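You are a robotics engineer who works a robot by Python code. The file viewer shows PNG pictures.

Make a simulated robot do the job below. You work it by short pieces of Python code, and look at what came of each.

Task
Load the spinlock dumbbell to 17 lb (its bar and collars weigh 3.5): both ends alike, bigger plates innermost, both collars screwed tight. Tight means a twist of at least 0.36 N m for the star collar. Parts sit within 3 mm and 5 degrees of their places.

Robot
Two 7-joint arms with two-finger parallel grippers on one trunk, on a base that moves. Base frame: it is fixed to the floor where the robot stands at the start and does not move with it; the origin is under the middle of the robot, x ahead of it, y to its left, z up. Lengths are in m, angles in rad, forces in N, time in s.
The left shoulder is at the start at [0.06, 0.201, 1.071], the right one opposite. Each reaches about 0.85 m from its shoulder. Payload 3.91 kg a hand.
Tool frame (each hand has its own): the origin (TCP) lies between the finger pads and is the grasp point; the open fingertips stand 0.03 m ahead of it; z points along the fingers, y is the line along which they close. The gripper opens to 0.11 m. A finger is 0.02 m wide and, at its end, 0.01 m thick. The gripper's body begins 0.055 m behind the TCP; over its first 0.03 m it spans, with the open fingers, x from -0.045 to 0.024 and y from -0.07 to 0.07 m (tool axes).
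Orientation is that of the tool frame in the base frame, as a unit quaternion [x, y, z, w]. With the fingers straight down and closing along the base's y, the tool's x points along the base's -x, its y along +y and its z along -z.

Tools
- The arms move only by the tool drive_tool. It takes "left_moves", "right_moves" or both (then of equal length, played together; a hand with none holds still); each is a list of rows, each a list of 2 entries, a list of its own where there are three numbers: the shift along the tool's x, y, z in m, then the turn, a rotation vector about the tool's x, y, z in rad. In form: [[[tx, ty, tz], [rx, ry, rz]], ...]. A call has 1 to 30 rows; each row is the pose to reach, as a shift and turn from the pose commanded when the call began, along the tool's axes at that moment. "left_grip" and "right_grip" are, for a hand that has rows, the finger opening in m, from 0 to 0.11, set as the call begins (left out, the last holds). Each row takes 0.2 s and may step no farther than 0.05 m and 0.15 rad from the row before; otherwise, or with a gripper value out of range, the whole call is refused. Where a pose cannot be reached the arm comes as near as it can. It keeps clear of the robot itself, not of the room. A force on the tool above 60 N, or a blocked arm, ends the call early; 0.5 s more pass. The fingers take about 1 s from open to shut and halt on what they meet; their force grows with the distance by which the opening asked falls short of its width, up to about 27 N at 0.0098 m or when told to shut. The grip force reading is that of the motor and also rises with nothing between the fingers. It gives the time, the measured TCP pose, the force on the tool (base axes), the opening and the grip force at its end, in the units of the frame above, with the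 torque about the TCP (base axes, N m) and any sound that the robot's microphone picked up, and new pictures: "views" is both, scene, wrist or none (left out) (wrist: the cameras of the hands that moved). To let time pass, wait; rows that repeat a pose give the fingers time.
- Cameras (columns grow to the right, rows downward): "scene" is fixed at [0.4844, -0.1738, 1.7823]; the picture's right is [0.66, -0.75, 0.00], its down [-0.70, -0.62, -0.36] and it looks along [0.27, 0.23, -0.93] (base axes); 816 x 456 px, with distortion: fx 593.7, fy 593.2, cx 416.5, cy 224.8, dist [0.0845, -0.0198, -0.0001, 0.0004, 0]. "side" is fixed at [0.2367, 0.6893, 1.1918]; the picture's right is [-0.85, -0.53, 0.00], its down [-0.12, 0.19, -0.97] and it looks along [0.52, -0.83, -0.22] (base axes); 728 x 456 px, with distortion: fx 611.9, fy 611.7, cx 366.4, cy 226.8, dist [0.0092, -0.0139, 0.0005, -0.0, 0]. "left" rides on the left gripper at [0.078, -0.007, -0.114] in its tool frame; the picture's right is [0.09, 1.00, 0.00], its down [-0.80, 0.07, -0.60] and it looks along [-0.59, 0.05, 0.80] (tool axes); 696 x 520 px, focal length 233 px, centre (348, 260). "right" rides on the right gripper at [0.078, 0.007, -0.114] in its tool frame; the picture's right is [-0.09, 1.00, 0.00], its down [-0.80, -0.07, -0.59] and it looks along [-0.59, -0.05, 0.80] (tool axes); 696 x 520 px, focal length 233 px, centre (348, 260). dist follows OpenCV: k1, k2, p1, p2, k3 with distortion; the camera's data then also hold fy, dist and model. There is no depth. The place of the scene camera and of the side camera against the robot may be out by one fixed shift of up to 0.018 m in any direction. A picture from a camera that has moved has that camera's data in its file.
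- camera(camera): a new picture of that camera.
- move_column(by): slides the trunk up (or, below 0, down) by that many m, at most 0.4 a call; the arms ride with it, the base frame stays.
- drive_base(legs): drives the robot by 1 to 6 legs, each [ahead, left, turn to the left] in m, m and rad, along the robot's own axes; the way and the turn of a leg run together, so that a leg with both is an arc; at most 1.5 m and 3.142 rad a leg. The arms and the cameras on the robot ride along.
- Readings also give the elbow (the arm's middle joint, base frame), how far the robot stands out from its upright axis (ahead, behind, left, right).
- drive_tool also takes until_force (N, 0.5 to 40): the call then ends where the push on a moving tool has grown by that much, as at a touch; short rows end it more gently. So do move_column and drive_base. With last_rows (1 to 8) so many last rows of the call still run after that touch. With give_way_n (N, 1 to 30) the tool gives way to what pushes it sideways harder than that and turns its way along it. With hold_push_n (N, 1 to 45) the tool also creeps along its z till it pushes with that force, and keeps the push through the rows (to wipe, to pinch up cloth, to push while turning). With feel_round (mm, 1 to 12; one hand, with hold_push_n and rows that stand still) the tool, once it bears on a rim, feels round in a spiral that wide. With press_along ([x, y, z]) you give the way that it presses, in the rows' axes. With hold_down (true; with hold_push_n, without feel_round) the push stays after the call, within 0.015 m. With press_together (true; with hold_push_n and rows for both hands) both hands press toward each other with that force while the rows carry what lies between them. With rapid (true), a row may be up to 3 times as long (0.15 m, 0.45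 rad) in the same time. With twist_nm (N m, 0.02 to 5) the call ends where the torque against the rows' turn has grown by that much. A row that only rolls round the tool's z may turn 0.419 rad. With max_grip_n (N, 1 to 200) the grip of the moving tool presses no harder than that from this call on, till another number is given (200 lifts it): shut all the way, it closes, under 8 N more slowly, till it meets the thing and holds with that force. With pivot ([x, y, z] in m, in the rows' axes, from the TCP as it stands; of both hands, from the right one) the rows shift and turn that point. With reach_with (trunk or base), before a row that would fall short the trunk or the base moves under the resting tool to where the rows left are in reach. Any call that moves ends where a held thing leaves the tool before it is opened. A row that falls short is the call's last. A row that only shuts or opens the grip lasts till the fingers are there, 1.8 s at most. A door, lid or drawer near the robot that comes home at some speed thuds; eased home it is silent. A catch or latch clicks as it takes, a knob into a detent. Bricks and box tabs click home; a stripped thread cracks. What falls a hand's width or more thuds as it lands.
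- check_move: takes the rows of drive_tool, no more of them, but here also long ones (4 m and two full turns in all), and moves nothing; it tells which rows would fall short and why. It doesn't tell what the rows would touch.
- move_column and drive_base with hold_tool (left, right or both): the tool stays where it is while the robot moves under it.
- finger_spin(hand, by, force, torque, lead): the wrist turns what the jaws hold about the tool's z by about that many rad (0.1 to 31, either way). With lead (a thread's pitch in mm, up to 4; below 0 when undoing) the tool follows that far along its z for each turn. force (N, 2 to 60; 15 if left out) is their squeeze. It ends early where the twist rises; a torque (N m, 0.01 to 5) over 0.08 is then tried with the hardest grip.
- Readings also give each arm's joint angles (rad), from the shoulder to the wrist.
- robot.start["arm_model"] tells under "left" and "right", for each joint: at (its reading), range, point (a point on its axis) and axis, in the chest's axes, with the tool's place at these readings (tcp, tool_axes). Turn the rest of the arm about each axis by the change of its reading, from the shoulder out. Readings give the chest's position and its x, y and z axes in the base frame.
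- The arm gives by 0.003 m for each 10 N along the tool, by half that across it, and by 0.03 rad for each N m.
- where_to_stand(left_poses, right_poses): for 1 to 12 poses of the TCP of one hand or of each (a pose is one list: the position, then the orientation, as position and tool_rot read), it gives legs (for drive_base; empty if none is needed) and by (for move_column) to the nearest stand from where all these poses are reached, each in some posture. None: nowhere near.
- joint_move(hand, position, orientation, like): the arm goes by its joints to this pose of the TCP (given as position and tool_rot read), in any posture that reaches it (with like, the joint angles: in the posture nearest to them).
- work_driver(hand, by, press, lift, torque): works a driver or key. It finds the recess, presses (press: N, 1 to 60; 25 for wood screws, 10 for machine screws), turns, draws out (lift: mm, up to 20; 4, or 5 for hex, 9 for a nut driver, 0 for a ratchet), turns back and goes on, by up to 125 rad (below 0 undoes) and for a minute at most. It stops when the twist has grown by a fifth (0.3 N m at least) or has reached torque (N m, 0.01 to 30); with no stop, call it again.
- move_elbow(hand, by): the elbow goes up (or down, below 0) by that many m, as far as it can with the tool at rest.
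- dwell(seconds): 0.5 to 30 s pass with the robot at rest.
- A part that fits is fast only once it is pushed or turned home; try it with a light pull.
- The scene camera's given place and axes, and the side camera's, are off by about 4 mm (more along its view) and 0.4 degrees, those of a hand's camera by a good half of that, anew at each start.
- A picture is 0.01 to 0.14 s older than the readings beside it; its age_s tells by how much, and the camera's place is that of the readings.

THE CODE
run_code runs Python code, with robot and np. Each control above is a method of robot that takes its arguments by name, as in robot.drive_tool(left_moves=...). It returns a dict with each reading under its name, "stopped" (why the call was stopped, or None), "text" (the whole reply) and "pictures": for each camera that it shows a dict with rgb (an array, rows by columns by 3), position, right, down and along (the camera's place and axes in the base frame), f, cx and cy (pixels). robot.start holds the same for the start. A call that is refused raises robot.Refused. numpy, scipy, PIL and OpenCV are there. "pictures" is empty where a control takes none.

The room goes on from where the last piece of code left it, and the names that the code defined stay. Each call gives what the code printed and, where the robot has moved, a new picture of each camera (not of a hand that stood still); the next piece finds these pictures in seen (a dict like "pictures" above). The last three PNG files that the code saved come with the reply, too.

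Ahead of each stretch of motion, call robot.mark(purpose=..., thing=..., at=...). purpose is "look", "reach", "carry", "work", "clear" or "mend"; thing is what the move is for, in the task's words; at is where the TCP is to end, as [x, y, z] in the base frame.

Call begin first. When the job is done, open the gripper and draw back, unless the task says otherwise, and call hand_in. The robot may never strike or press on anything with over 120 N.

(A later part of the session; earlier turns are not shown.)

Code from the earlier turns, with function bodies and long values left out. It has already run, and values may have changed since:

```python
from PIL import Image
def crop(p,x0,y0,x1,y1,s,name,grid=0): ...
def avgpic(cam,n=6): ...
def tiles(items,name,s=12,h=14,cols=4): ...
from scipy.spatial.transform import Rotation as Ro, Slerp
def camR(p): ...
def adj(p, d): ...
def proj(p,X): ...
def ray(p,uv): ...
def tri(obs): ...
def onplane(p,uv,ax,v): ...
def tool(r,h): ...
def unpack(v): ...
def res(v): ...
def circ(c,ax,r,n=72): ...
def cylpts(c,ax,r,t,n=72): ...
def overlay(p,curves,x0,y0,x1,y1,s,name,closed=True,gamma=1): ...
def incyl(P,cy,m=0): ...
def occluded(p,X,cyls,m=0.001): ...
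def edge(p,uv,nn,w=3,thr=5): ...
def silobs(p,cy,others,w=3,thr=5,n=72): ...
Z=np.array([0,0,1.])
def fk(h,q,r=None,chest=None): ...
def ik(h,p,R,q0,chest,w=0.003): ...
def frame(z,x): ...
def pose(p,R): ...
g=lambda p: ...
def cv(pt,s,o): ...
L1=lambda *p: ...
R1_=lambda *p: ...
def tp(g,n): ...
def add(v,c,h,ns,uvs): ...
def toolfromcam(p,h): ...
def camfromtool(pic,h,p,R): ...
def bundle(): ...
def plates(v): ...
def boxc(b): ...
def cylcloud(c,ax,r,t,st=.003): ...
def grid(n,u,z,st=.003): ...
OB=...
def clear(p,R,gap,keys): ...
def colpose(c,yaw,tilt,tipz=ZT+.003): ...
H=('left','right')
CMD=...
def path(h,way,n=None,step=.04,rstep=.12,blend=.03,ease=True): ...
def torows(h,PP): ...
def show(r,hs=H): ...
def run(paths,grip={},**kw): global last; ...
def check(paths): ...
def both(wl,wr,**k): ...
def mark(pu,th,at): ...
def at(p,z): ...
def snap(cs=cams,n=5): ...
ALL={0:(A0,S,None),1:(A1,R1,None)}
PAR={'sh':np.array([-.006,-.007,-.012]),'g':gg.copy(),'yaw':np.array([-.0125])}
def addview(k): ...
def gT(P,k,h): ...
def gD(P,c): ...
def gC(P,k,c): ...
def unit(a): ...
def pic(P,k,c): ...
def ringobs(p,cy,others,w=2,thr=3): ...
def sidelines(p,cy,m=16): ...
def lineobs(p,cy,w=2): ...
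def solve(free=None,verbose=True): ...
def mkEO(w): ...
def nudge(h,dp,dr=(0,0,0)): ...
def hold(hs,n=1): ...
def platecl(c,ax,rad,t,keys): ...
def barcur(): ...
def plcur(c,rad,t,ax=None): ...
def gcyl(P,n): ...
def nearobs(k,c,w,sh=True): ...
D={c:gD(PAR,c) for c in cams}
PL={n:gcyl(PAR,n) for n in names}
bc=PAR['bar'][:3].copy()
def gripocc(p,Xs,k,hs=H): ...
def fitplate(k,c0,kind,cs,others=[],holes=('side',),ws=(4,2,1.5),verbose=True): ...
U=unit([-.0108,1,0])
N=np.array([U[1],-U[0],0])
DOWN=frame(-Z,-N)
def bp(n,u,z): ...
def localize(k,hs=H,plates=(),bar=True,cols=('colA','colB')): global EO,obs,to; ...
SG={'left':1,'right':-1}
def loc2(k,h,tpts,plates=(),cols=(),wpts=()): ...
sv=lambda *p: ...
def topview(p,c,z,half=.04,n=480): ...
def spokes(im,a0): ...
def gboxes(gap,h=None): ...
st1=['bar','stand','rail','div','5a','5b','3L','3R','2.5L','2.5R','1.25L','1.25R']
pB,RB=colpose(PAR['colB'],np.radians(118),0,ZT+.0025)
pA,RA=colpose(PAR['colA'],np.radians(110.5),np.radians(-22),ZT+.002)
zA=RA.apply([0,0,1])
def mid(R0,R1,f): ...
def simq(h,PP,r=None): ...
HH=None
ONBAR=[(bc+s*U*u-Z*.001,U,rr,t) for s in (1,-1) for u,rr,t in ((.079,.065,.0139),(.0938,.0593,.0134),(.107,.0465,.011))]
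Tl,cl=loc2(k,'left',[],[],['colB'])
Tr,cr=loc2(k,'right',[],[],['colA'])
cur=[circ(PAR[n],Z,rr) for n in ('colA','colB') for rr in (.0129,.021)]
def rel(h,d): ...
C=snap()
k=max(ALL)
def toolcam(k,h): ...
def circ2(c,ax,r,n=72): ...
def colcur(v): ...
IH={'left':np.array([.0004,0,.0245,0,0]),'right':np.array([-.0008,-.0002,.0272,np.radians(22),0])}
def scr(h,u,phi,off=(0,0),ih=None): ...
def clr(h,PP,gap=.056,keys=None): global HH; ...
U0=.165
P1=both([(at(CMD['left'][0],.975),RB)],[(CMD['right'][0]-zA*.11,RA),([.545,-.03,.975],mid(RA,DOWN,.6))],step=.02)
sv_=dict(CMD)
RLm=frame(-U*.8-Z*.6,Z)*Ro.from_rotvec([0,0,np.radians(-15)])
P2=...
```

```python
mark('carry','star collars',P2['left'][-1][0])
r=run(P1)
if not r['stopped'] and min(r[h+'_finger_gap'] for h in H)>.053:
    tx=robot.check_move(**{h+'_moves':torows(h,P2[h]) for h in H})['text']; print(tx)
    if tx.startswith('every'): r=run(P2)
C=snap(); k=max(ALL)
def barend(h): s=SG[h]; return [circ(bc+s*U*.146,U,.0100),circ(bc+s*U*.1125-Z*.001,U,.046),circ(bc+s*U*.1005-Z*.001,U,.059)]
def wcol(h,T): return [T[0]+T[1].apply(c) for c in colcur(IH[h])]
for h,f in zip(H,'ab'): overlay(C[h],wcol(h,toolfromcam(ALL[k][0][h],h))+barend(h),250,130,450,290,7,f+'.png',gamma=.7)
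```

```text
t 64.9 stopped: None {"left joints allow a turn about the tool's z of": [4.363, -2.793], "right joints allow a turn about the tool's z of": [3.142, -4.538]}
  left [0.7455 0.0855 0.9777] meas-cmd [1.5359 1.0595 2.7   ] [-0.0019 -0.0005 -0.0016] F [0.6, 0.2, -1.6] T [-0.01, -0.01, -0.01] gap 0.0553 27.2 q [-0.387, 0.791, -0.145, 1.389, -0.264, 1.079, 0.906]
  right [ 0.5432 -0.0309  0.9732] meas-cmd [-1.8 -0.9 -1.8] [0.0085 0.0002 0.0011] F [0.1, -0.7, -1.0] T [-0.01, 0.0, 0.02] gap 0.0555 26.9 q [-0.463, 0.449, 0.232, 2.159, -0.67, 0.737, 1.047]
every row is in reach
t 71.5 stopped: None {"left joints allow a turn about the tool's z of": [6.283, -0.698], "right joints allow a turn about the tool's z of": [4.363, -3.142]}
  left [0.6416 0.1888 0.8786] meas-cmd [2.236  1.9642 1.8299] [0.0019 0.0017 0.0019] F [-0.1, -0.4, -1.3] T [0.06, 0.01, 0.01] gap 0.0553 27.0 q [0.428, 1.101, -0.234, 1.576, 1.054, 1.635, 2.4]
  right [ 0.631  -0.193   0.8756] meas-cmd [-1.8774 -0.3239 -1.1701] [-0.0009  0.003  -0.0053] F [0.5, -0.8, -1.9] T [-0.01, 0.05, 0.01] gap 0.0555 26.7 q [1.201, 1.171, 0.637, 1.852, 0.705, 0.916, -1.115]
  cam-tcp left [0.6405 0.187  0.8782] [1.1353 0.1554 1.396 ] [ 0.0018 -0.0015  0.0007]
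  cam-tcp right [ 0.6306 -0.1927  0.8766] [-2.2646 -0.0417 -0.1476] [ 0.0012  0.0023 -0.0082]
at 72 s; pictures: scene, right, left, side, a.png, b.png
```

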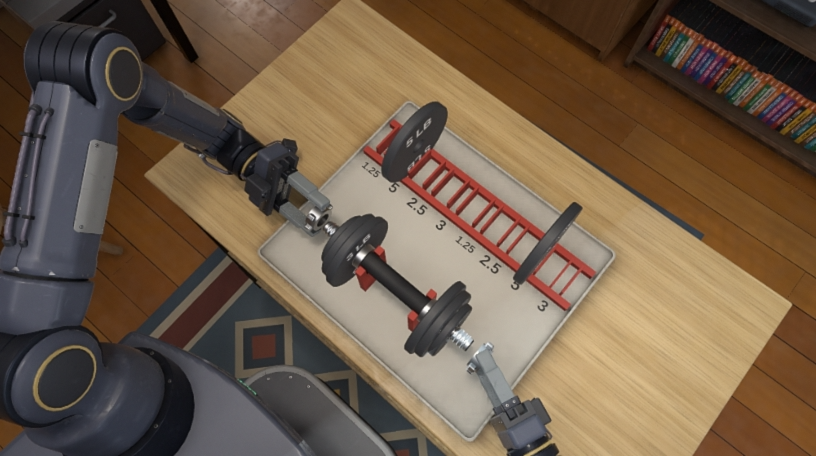

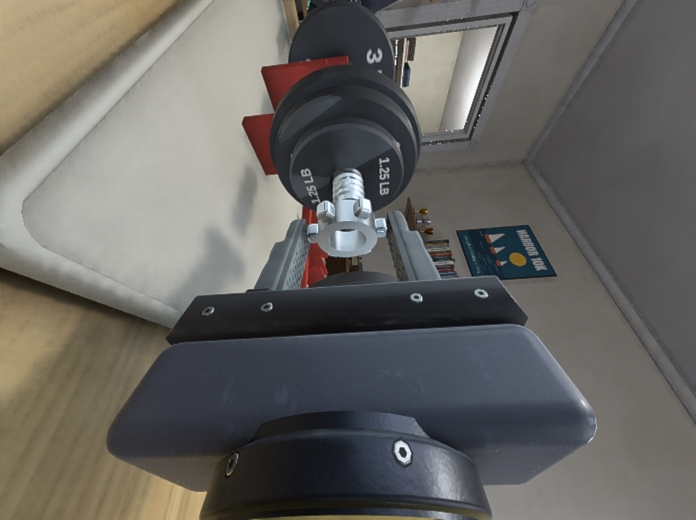

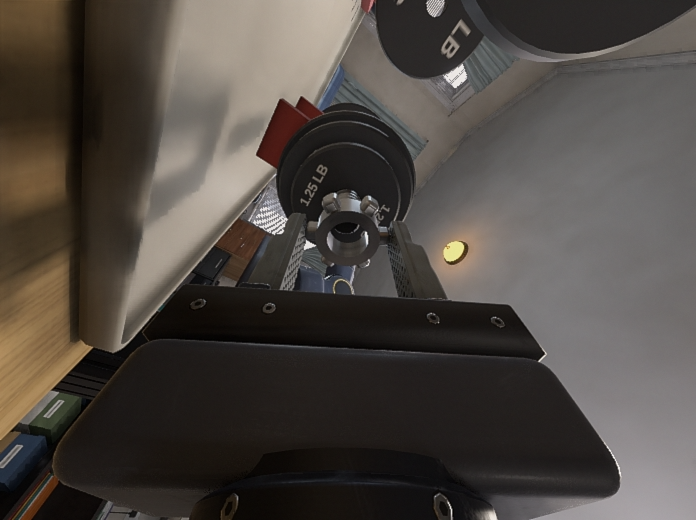

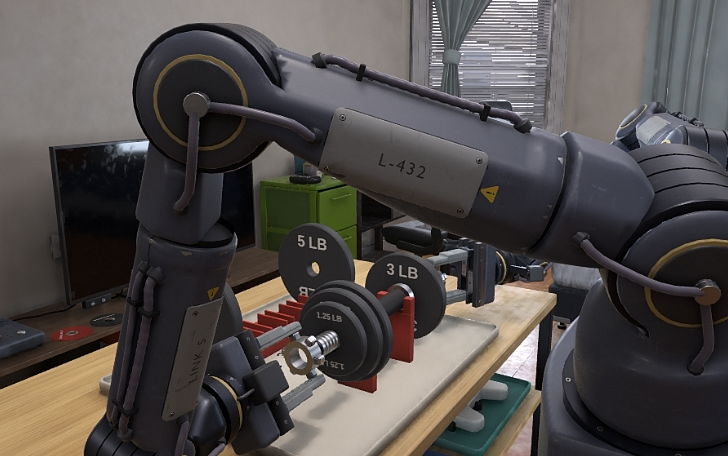

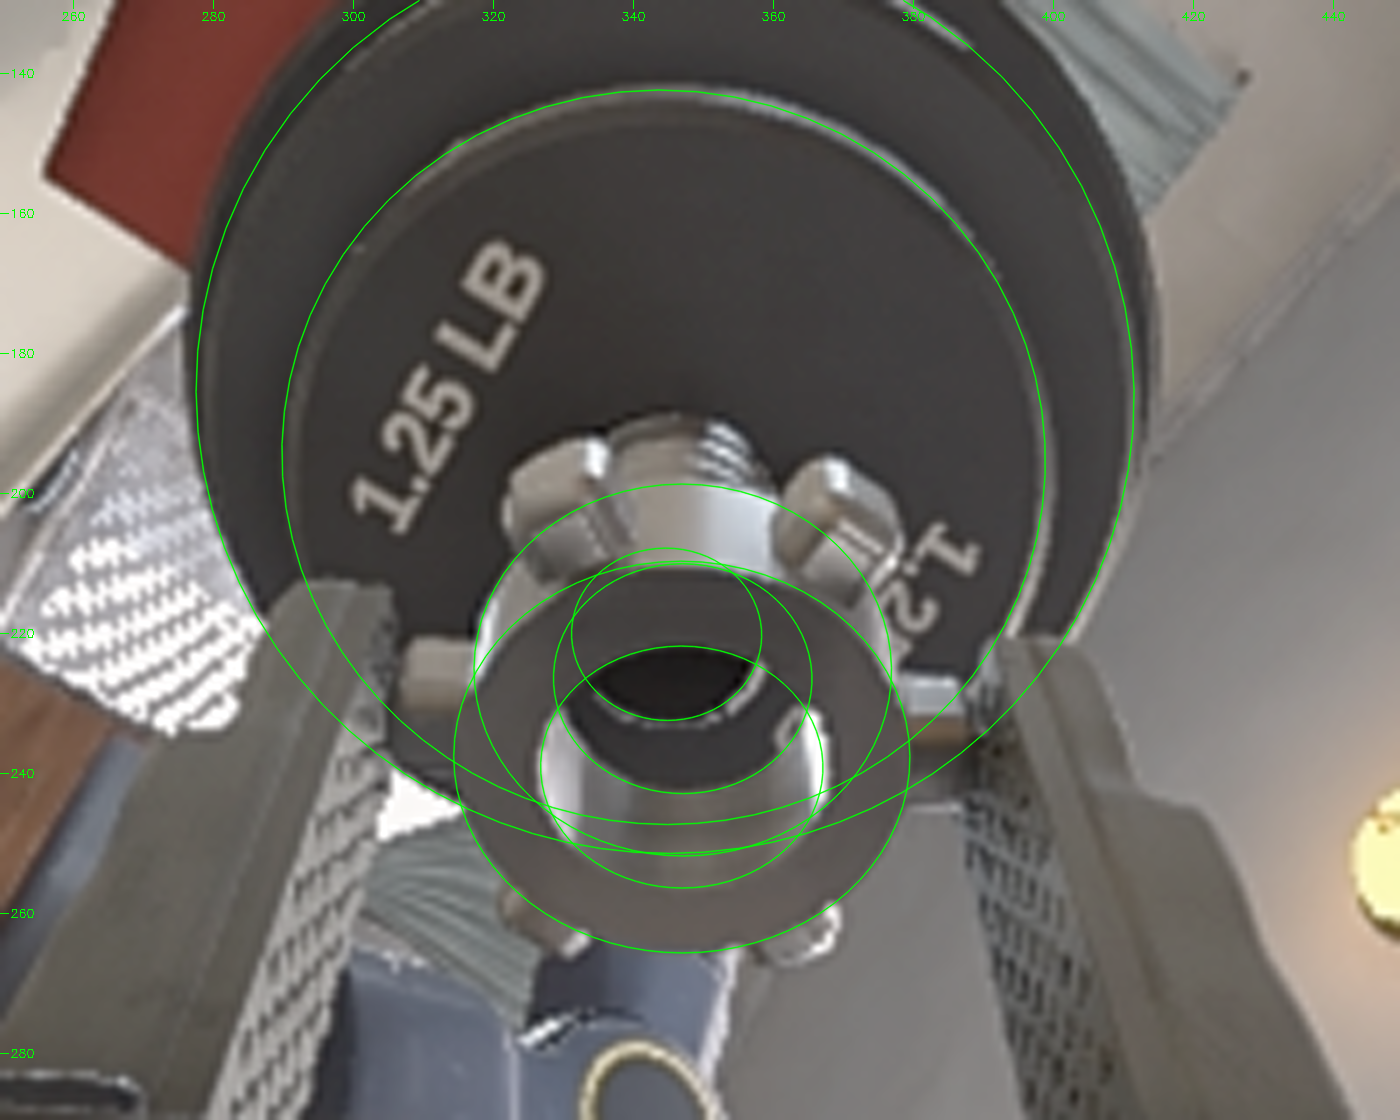

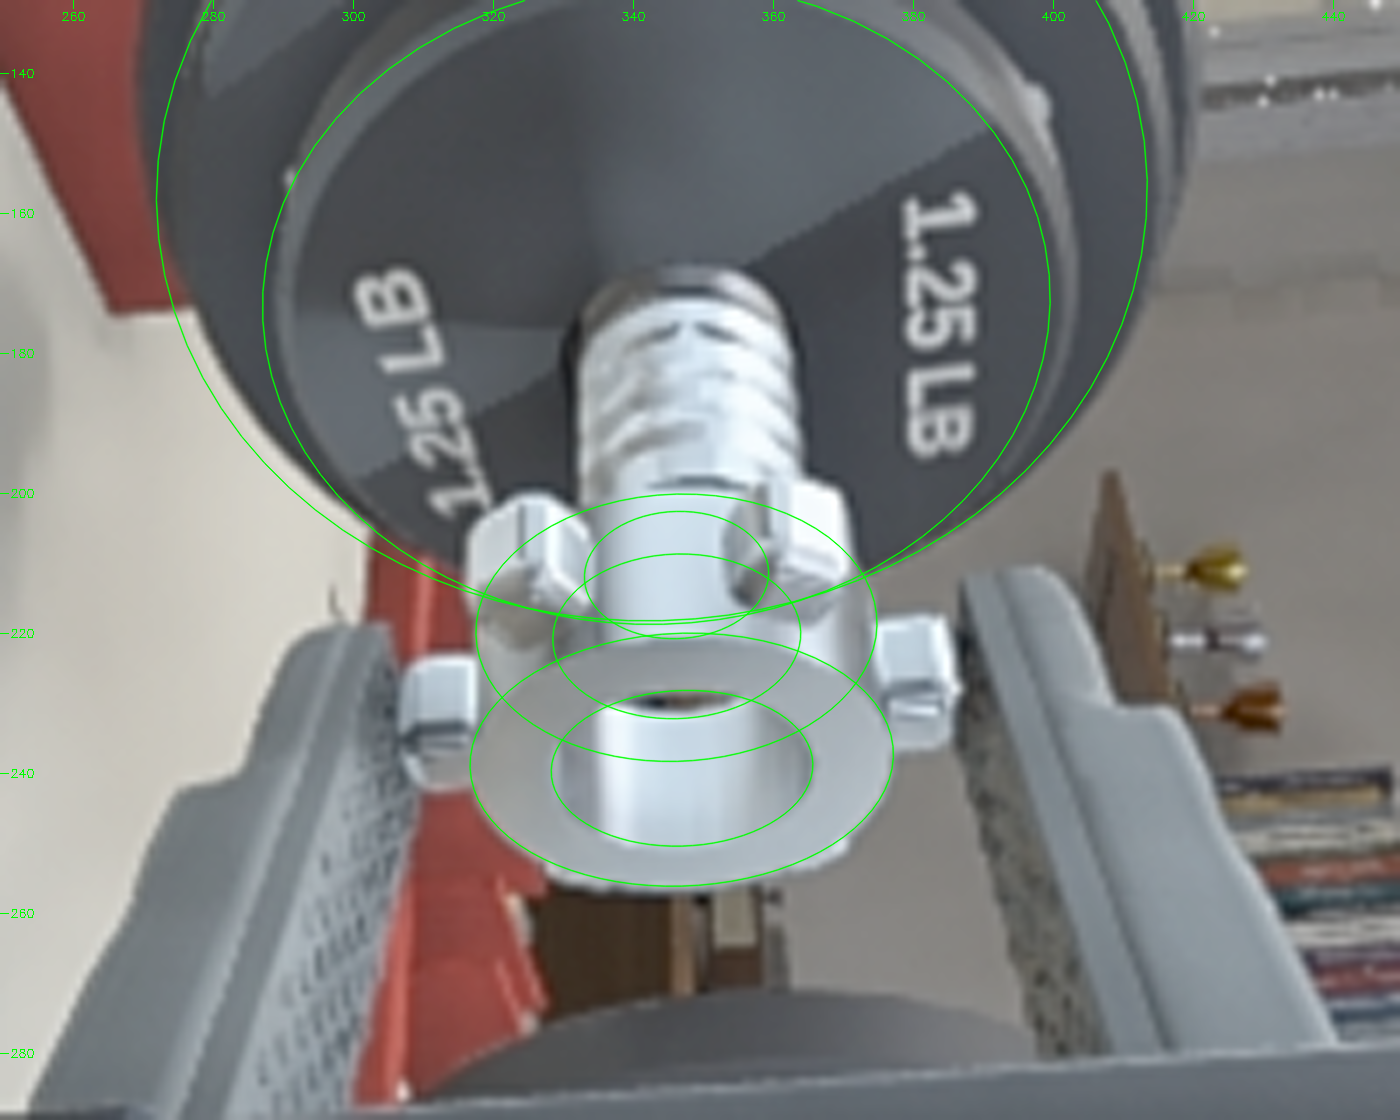

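```python
_go=gripocc
Tl,cl=loc2(k,'left',[],ONBAR[:2]+[PL['5b']]); Tr,cr=loc2(k,'right',[],ONBAR[3:5]+ONBAR[:1])
for h,T in zip(H,(Tl,Tr)): d=T[0]+T[1].apply(IH[h][:3])-bc; print(h,np.array([d@N,d@U,d[2]])*1000)
cur=wcol('left',Tl)+wcol('right',Tr)+barend('left')[:1]+barend('right')[:1]
overlay(C['side'],cur,270,315,350,395,10,'a.png'); overlay(C['scene'],cur,440,320,520,400,10,'b.png'); overlay(C['scene'],cur,280,180,360,260,10,'c.png')
A=np.hstack([np.array(Image.open(f+'.png'))[:,100:700] for f in 'abc']); Image.fromarray(A).save('a.png')
overlay(cl,wcol('left',Tl)+barend('left'),250,90,450,290,6,'b.png',gamma=.7); overlay(cr,wcol('right',Tr)+barend('right')+[circ(bc-U*.115,U,.0127)],250,50,450,270,6,'c.png',gamma=.7)
```

```text
left 0 [1.7776 1.2608 1.643 ] [0.0019 0.0001 0.0013] []
left 3 [2.1738 1.3432 0.6257] [0.0022 0.0008 0.0015] [64, 54, 56]
left 1.5 [2.0827 1.3863 0.628 ] [0.0021 0.0005 0.0016] [45, 56, 54]
right 0 [-2.0445 -0.2019 -0.7419] [ 0.0002  0.0027 -0.0067] []
right 3 [-1.877  -0.2682 -1.2441] [-0.0006  0.0027 -0.0075] [53, 59, 39]
right 1.5 [-1.9306 -0.5216 -1.3633] [-0.0009  0.0027 -0.0079] [41, 48, 25]
left [  2.1378 166.3648   0.5759]
right [  -1.7413 -165.5876   -1.4144]
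at 72 s; pictures: a.png, b.png, c.png
```

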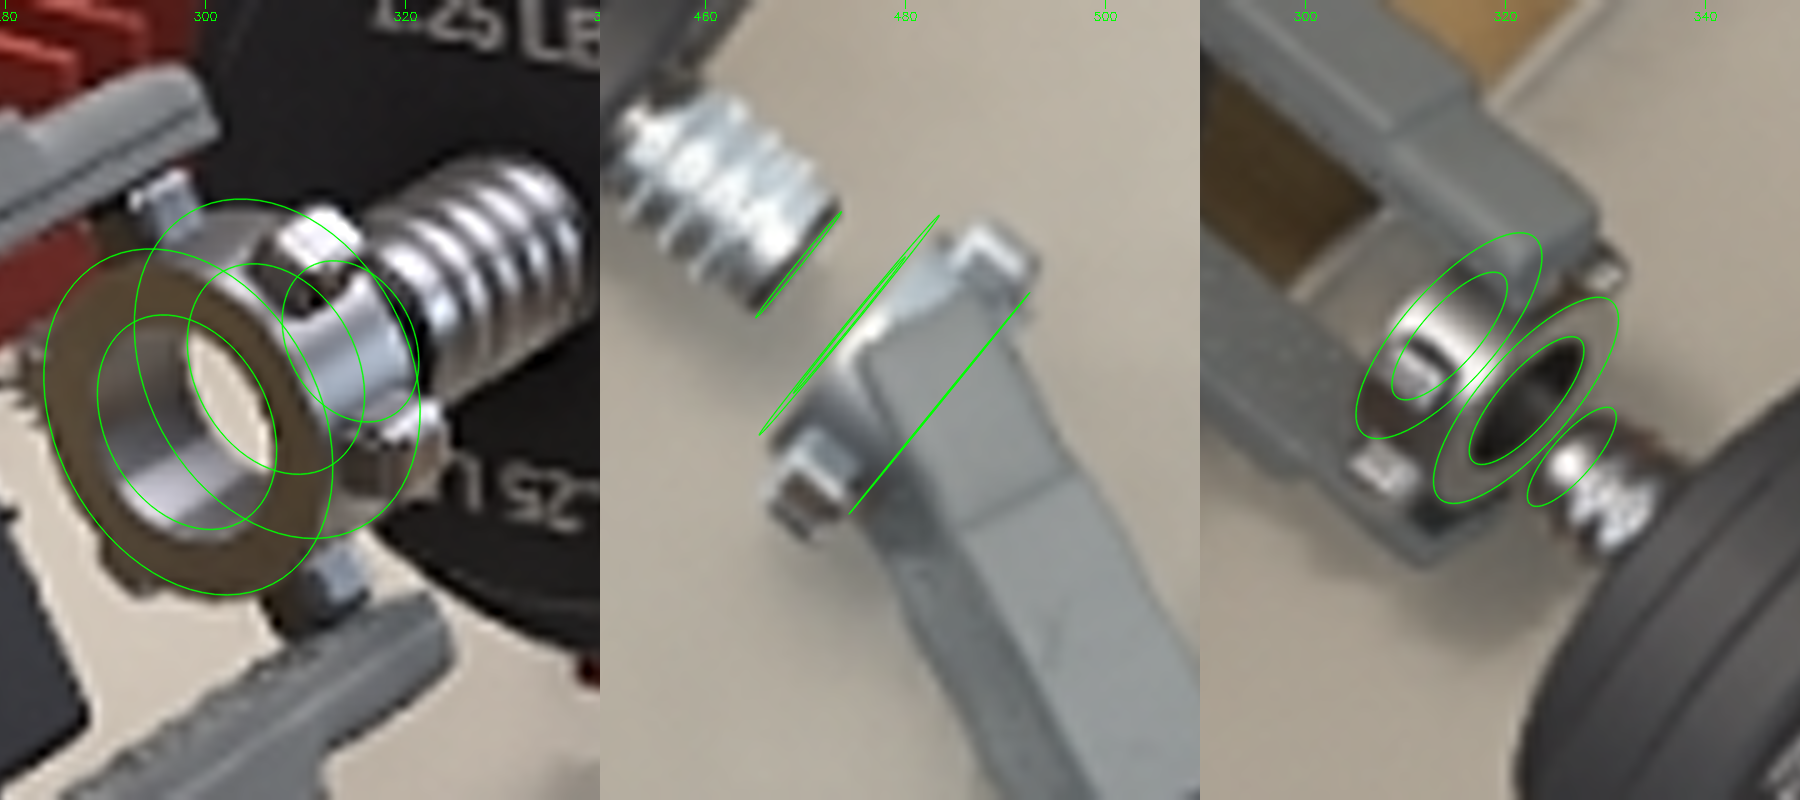

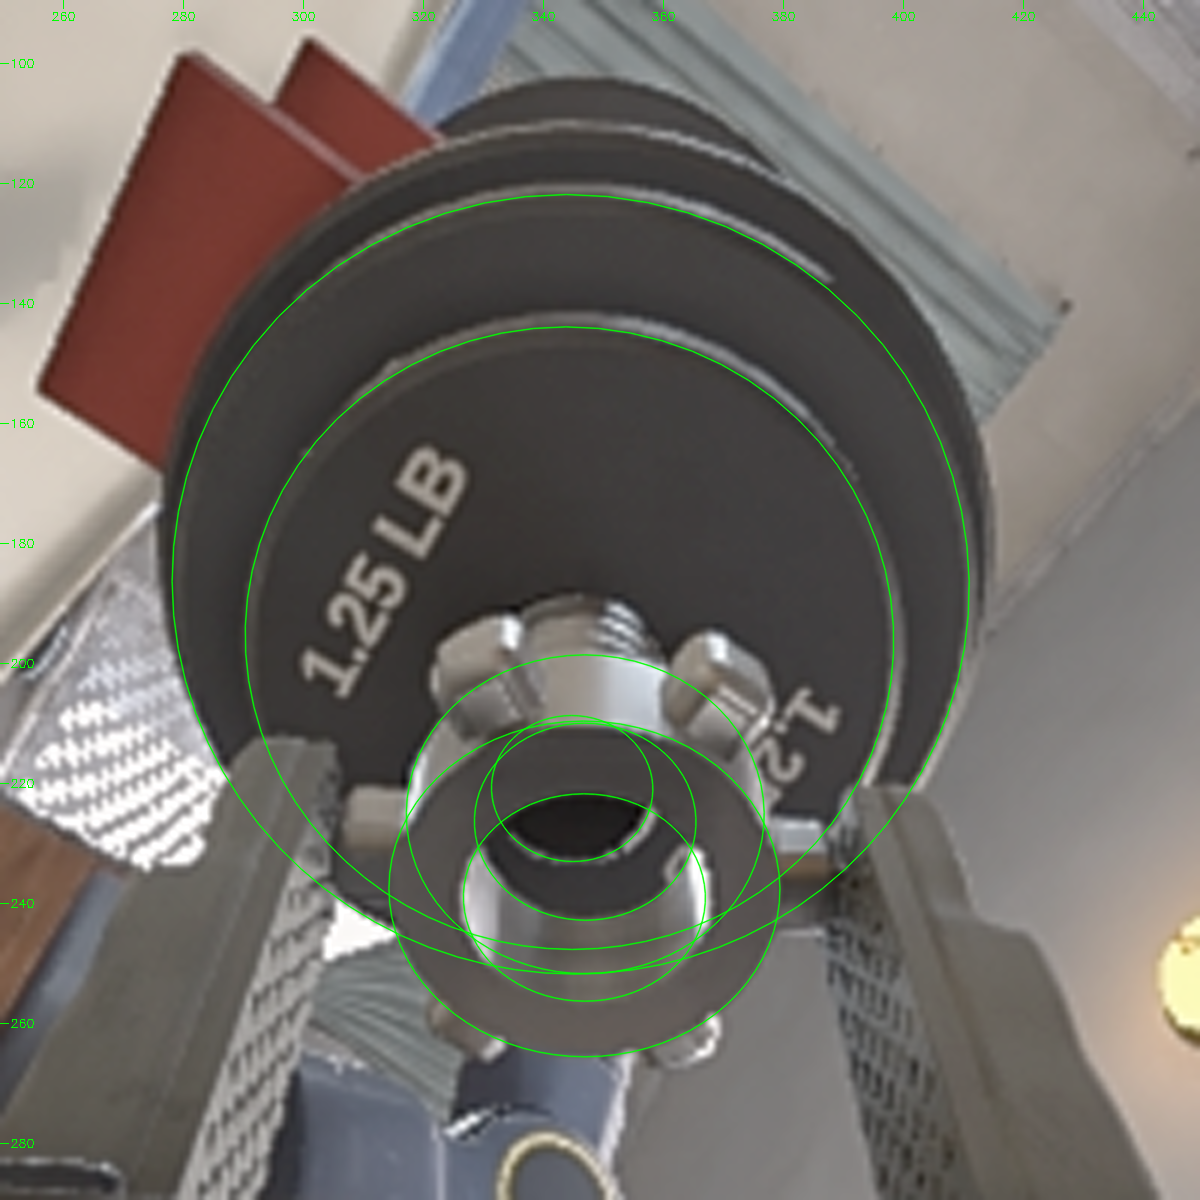

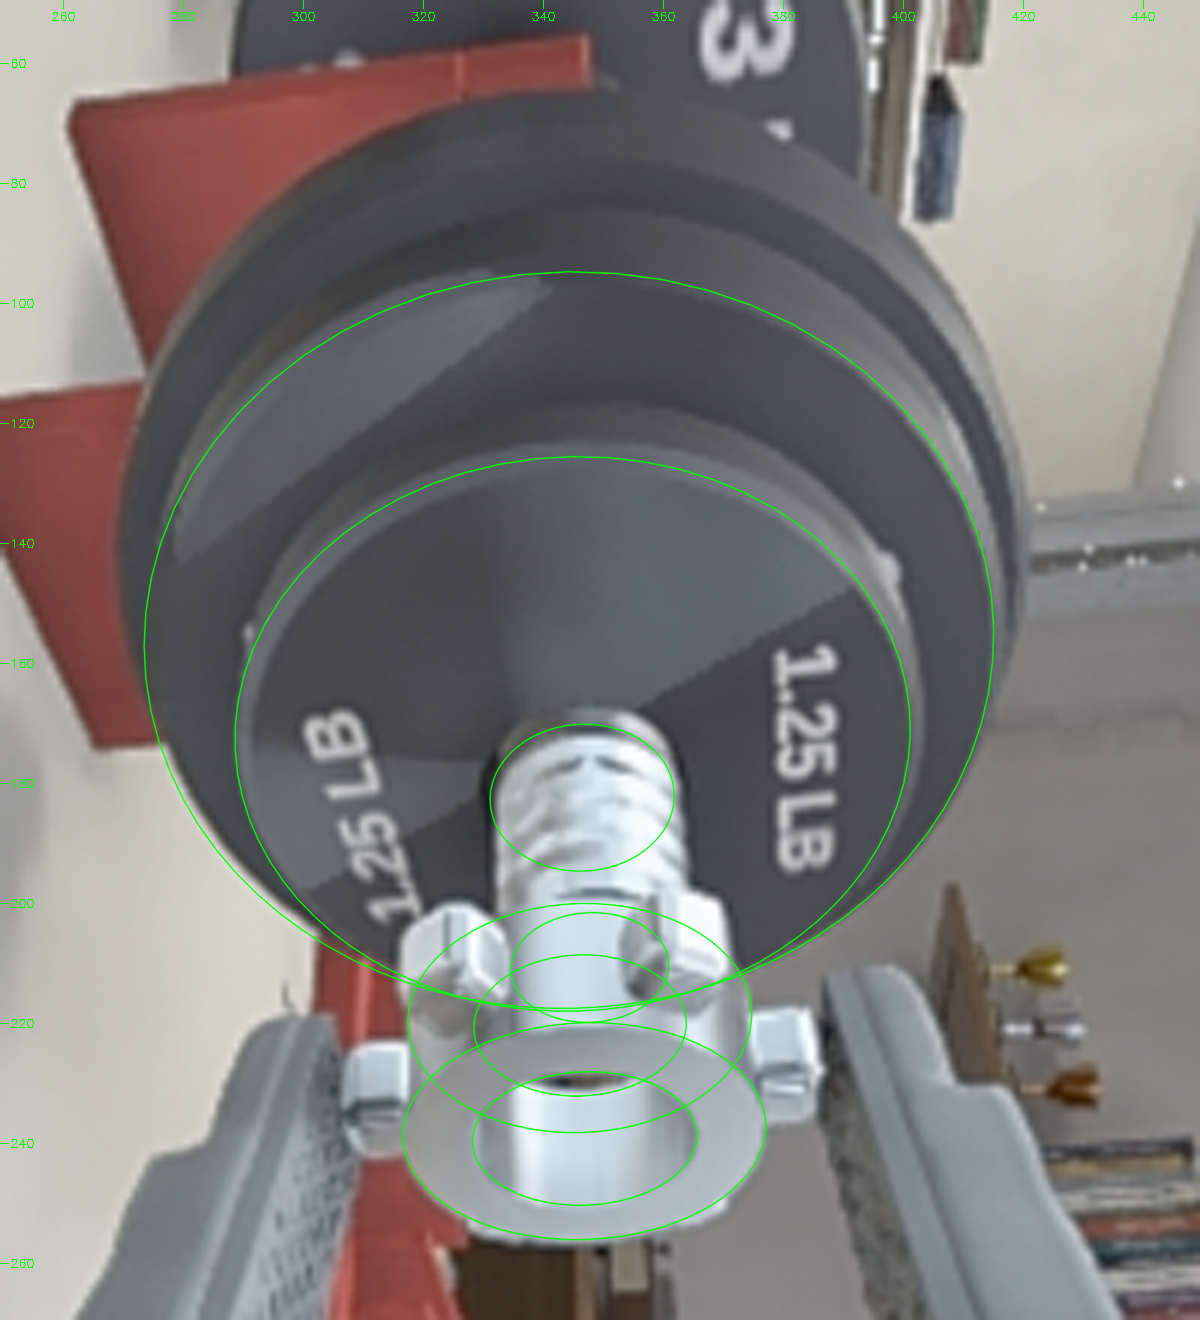

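```python
nudge('left',(1.8,.9,.1),(.002,.0005,.0015)); nudge('right',(-1.9,-.7,-2.1),(0,.0027,-.006))
def colpos(r,h):
    p,R=tool(r,h); d=p+R.apply(IH[h][:3])-bc; return np.array([d@N,abs(d@U),d[2]])*1000
mark('carry','left star collar',scr('left',.15,-120)[0])
PP={'left':path('left',[scr('left',.161,-120),scr('left',.145,-120)],step=.0015,blend=.001,ease=False)}
r=run(PP,until_force=4); print(r['text'][:200]); print(colpos(r,'left'))
C=snap(['left','side','scene']); k=max(ALL)
Image.fromarray(np.hstack([crop(C['side'],280,310,360,390,9,'a.png',10),crop(C['scene'],285,185,365,265,9,'a.png',10)])).save('a.png')
overlay(toolcam(k,'left'),colcur(IH['left']),280,160,420,280,8,'b.png',gamma=.7)
```

```text
t 74.4 stopped: stopped in row 12 (left hand): the force on the tool changed by as much as was asked; the commanded pose now lies on the row's line, as far along as the tool got {"left joints allow a turn about the tool's z of": [6.283, -0.698], 'stopped in row 12 (left hand)': "the force on the tool changed by as much as was asked; the commanded pose now lies on the row's line, as far along as the tool got"}
  left [0.6397 0.1754 0.878 ] meas-cmd [0. 0. 0.] [0. 0. 0.] F [-3.9, 0.8, -2.5] T [0.02, 0.0, 0.05] gap 0.0553 26.9 q [0.412, 1.1, -0.223, 1.606, 1.065, 1.607, 2.388]
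t: 74.4
left_position: [0.6397, 0.1754, 0.878]
left_tool_rot: [0.682, 0.186, -0.179, 0.684]
left_wrist_force: [-3.9, 0.8, -2.5]
left_ft_torque: [0.02, 0.0, 0.05]
left_finger_gap: 0.0553
left_grip_forc
[  0.2005 153.561    1.2348]
  cam-tcp left [0.6379 0.175  0.8777] [-1.8355 -0.3807 -0.3204] [ 0.002   0.0018 -0.0025]
at 74 s; pictures: scene, left, side, a.png, b.png
```

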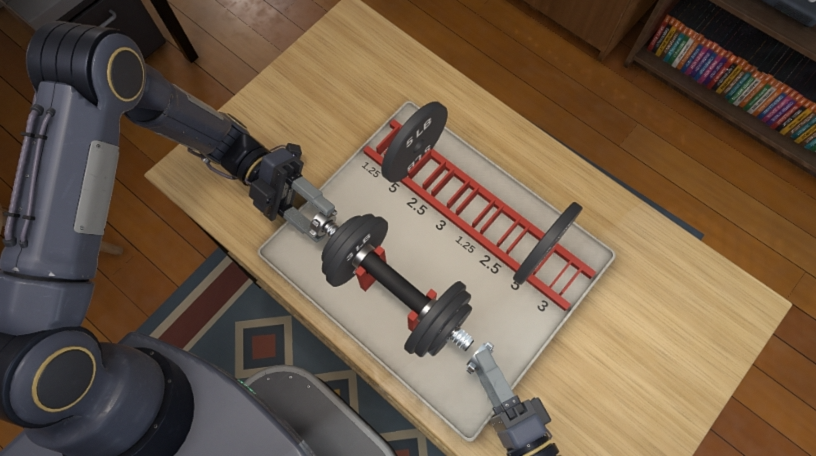

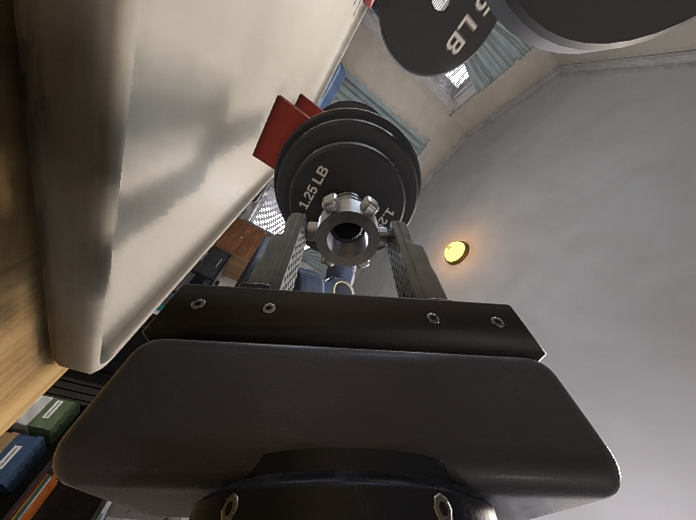

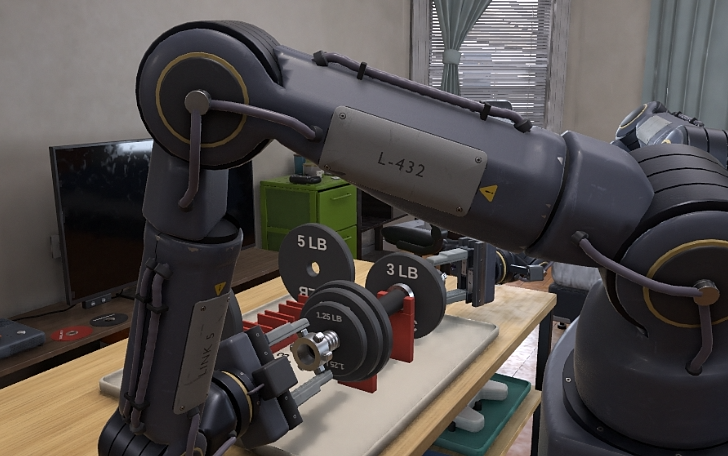

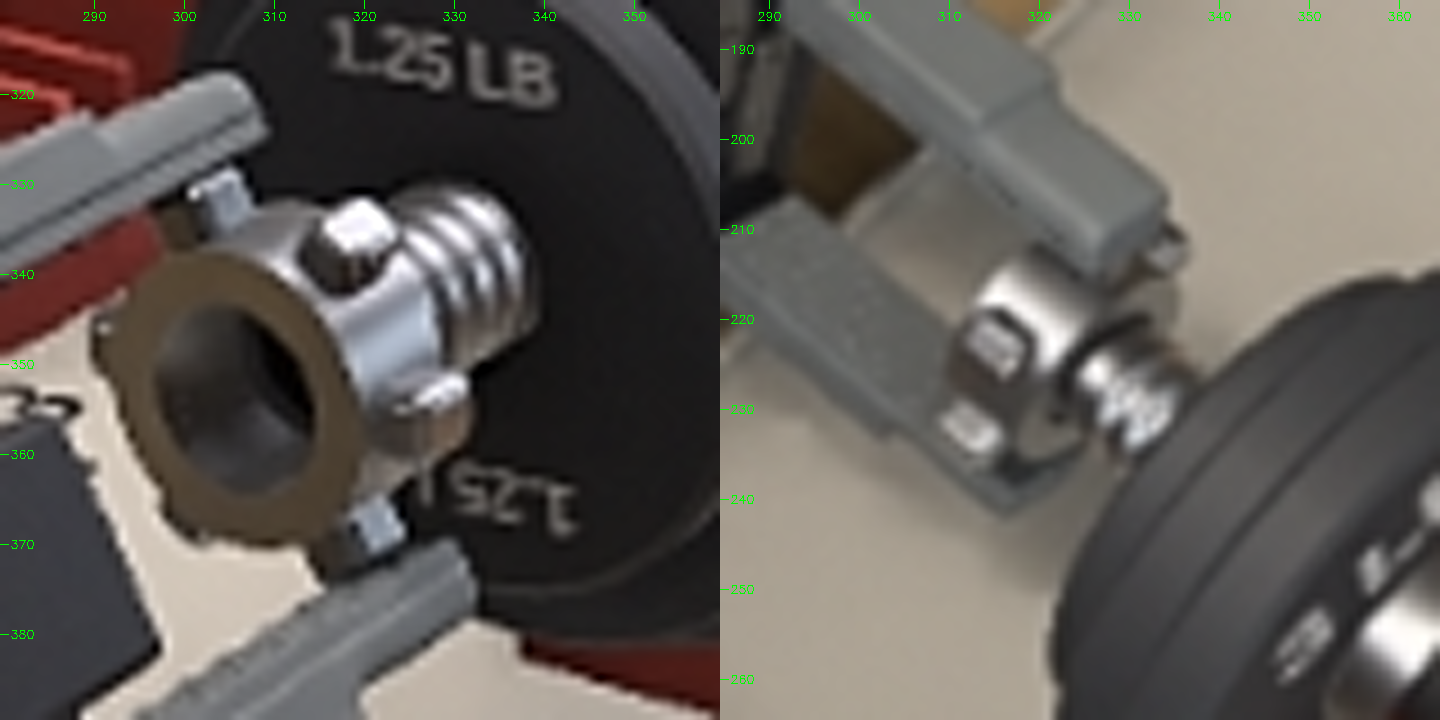

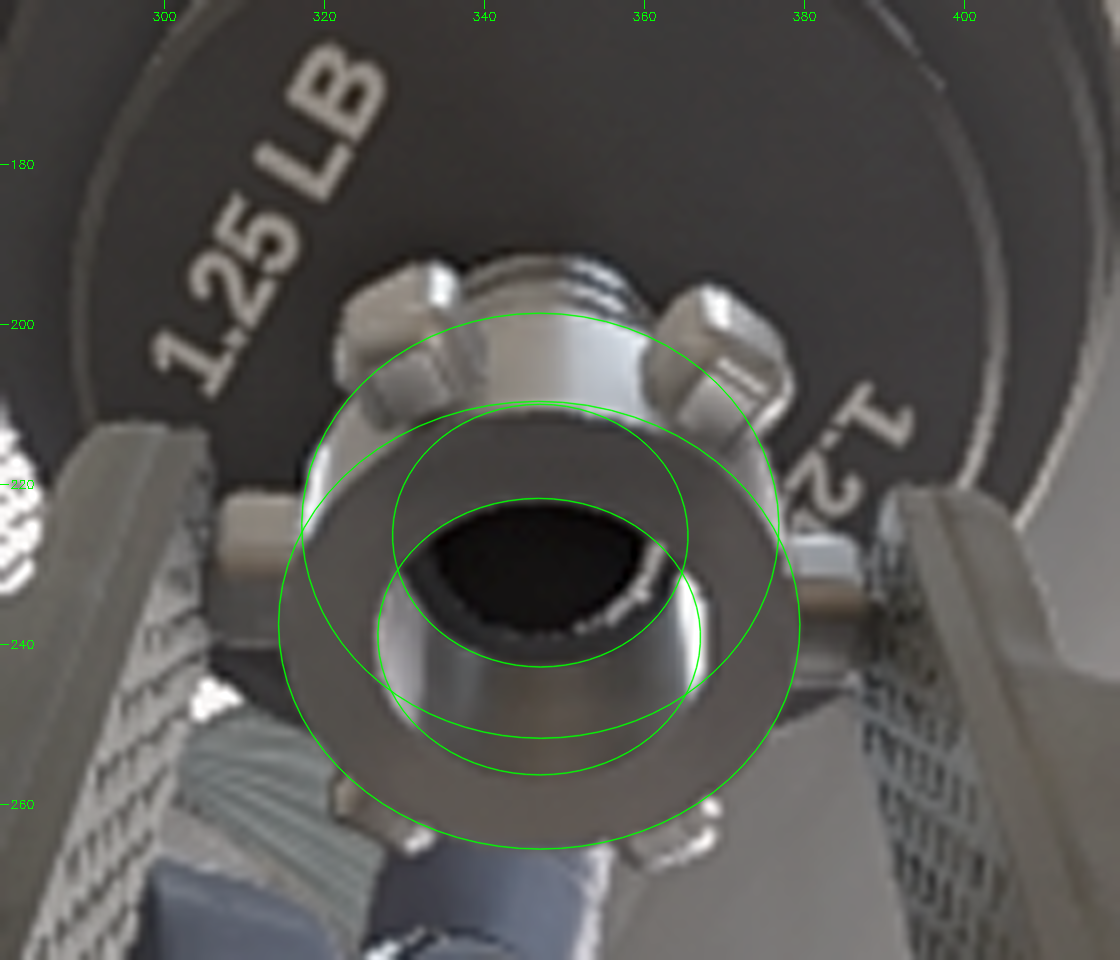

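```python
CMD['left']=scr('left',.1533,-120)
nudge('left',(.55,0,.2))
mark('work','left star collar',scr('left',.149,120)[0])
def rollpath(h,deg,n,target=None,adv=0):
    p0,R0=CMD[h]; w=np.ones(n)
    if n>=5: w[0]=w[-1]=.55
    f=np.cumsum(w)/w.sum(); p1=(p0 if target is None else target)+R0.apply([0,0,adv])
    return [(p0+(p1-p0)*x,R0*Ro.from_rotvec([0,0,np.radians(deg)*x])) for x in f]
IH['left'][0]=.0002
r=run({'left':rollpath('left',60,9,scr('left',.1533,-60)[0])},hold_push_n=5,twist_nm=.25); print(colpos(r,'left')); print([l for l in r['text'].split('\n') if ':' not in l or len(l)>90])
C=snap(['left','side','scene']); k=max(ALL)
Image.fromarray(np.hstack([crop(C['side'],280,310,360,390,9,'a.png',10),crop(C['scene'],285,185,365,265,9,'a.png',10)])).save('a.png')
overlay(toolcam(k,'left'),colcur(IH['left']),280,160,420,280,8,'b.png',gamma=.7)
```

```text
t 76.7 stopped: None {"left joints allow a turn about the tool's z of": [5.76, -1.745]}
  left [0.6397 0.1737 0.8778] meas-cmd [ 0.0365 -1.4383  1.3299] [-0.0012  0.0018 -0.0009] F [-1.0, 4.5, -1.5] T [0.13, 0.04, -0.02] gap 0.0553 27.1 q [0.529, 1.087, -0.056, 1.606, 0.965, 1.508, 1.4]
[ -0.0003 151.8613   1.3587]
[]
  cam-tcp left [0.6371 0.1737 0.8768] [-2.593  -1.4183  0.3544] [ 0.0013  0.0016 -0.0005]
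at 77 s; pictures: scene, left, side, a.png, b.png
```

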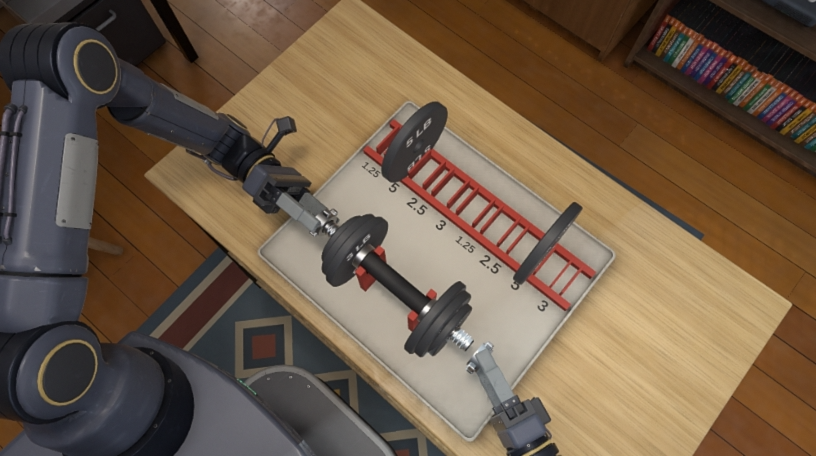

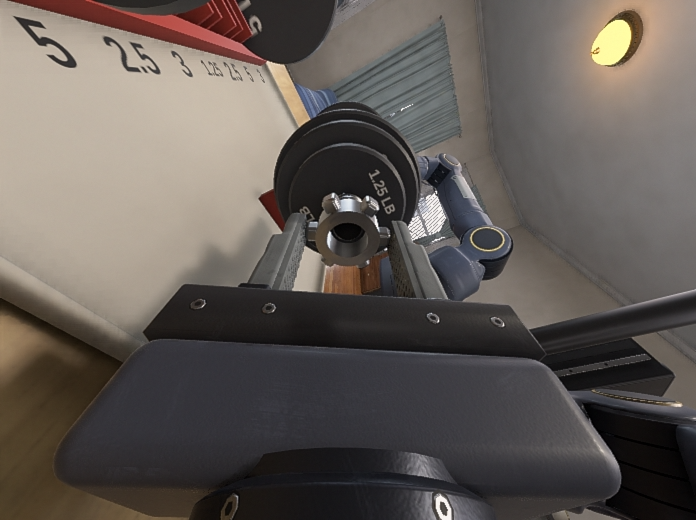

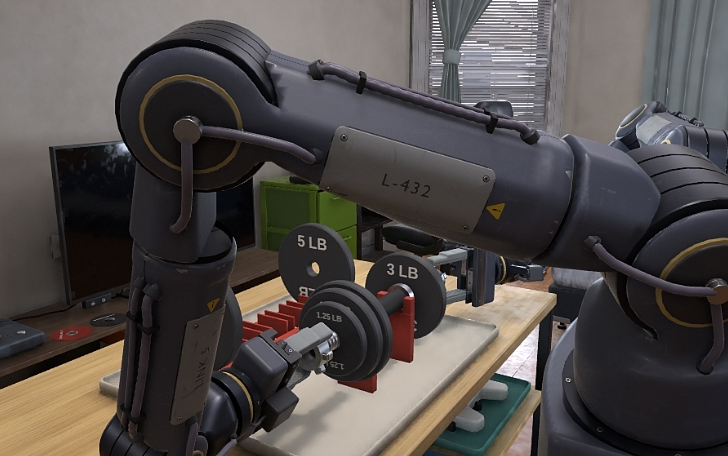

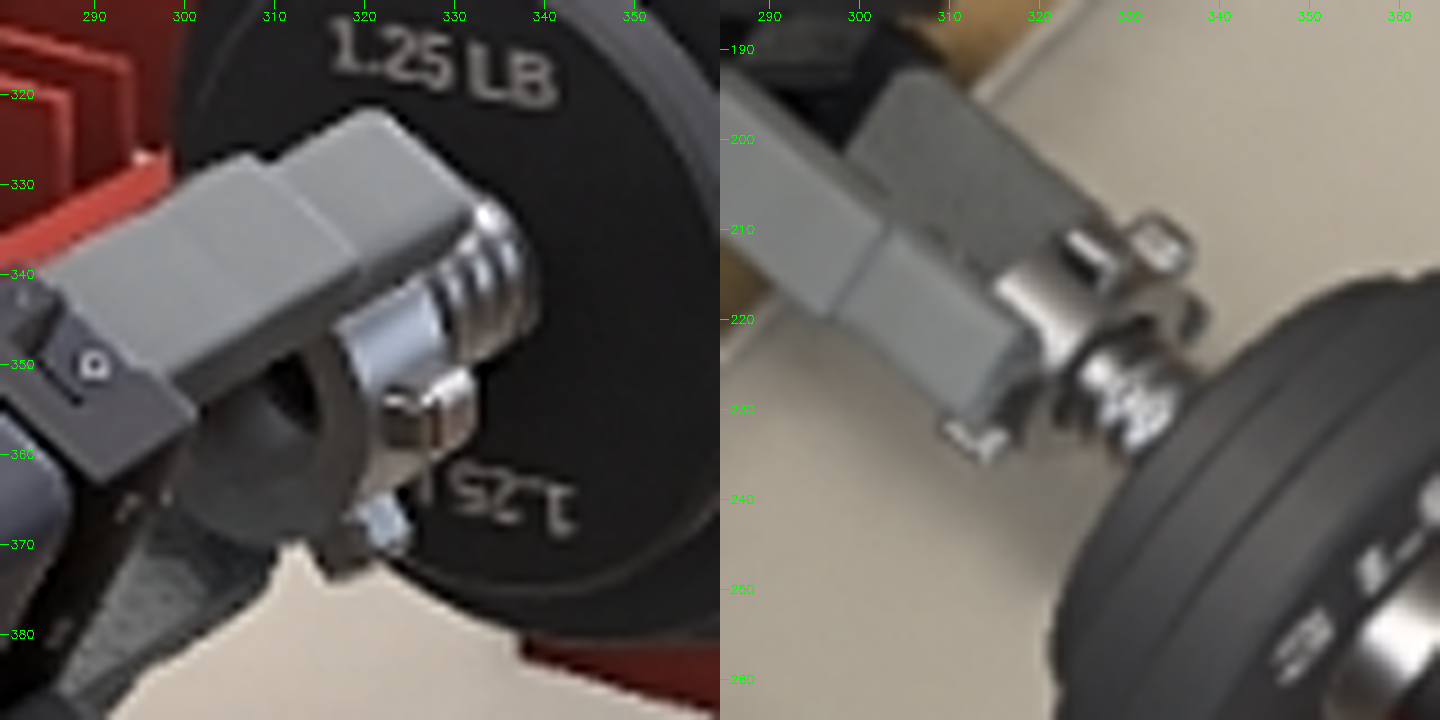

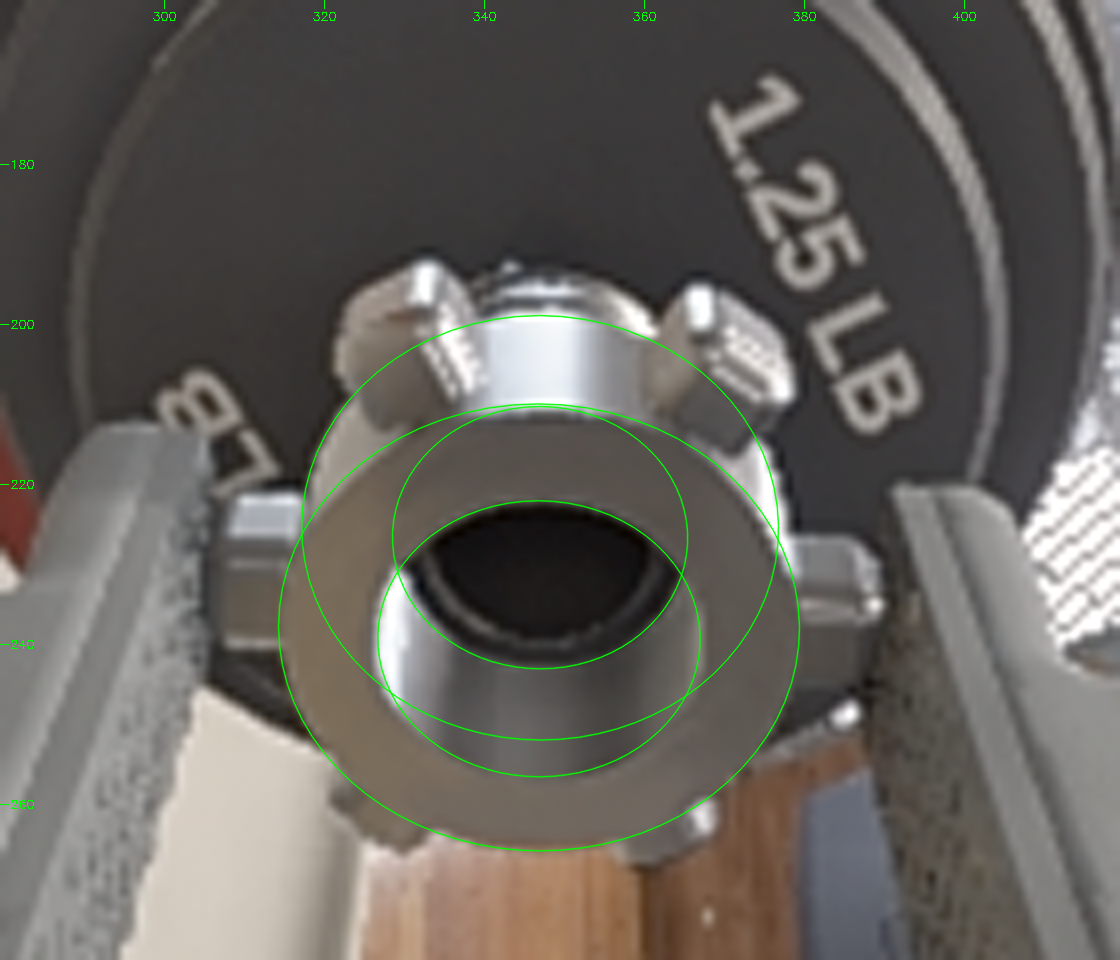

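```python
def setu(h,u):
    p,R=CMD[h]; d=(p+R.apply(IH[h][:3])-bc)@U; CMD[h]=(p+U*(SG[h]*u-d),R)
setu('left',.1505)
r=run({'left':rollpath('left',180,12)},hold_push_n=5,twist_nm=.25); print(colpos(r,'left'))
C=snap(['left','side','scene']); k=max(ALL)
Image.fromarray(np.hstack([crop(C['side'],280,310,360,390,9,'a.png',10),crop(C['scene'],285,185,365,265,9,'a.png',10)])).save('a.png')
overlay(toolcam(k,'left'),colcur(IH['left']),280,160,420,280,8,'b.png',gamma=.7)
```

```text
t 79.5 stopped: None {"left joints allow a turn about the tool's z of": [2.618, -4.887]}
  left [0.6401 0.1708 0.8789] meas-cmd [ 0.4062 -1.5385  2.4299] [-0.0008  0.0031 -0.0022] F [0.8, 6.0, 1.5] T [0.1, 0.07, -0.01] gap 0.0553 26.6 q [0.962, 1.199, 0.576, 1.607, 0.483, 1.203, -1.396]
[ -0.012  148.9576   2.2505]
  cam-tcp left [0.6398 0.1708 0.8772] [ 0.1495 -1.5093  0.7742] [-0.0019  0.0015 -0.0043]
at 79 s; pictures: scene, left, side, a.png, b.png
```

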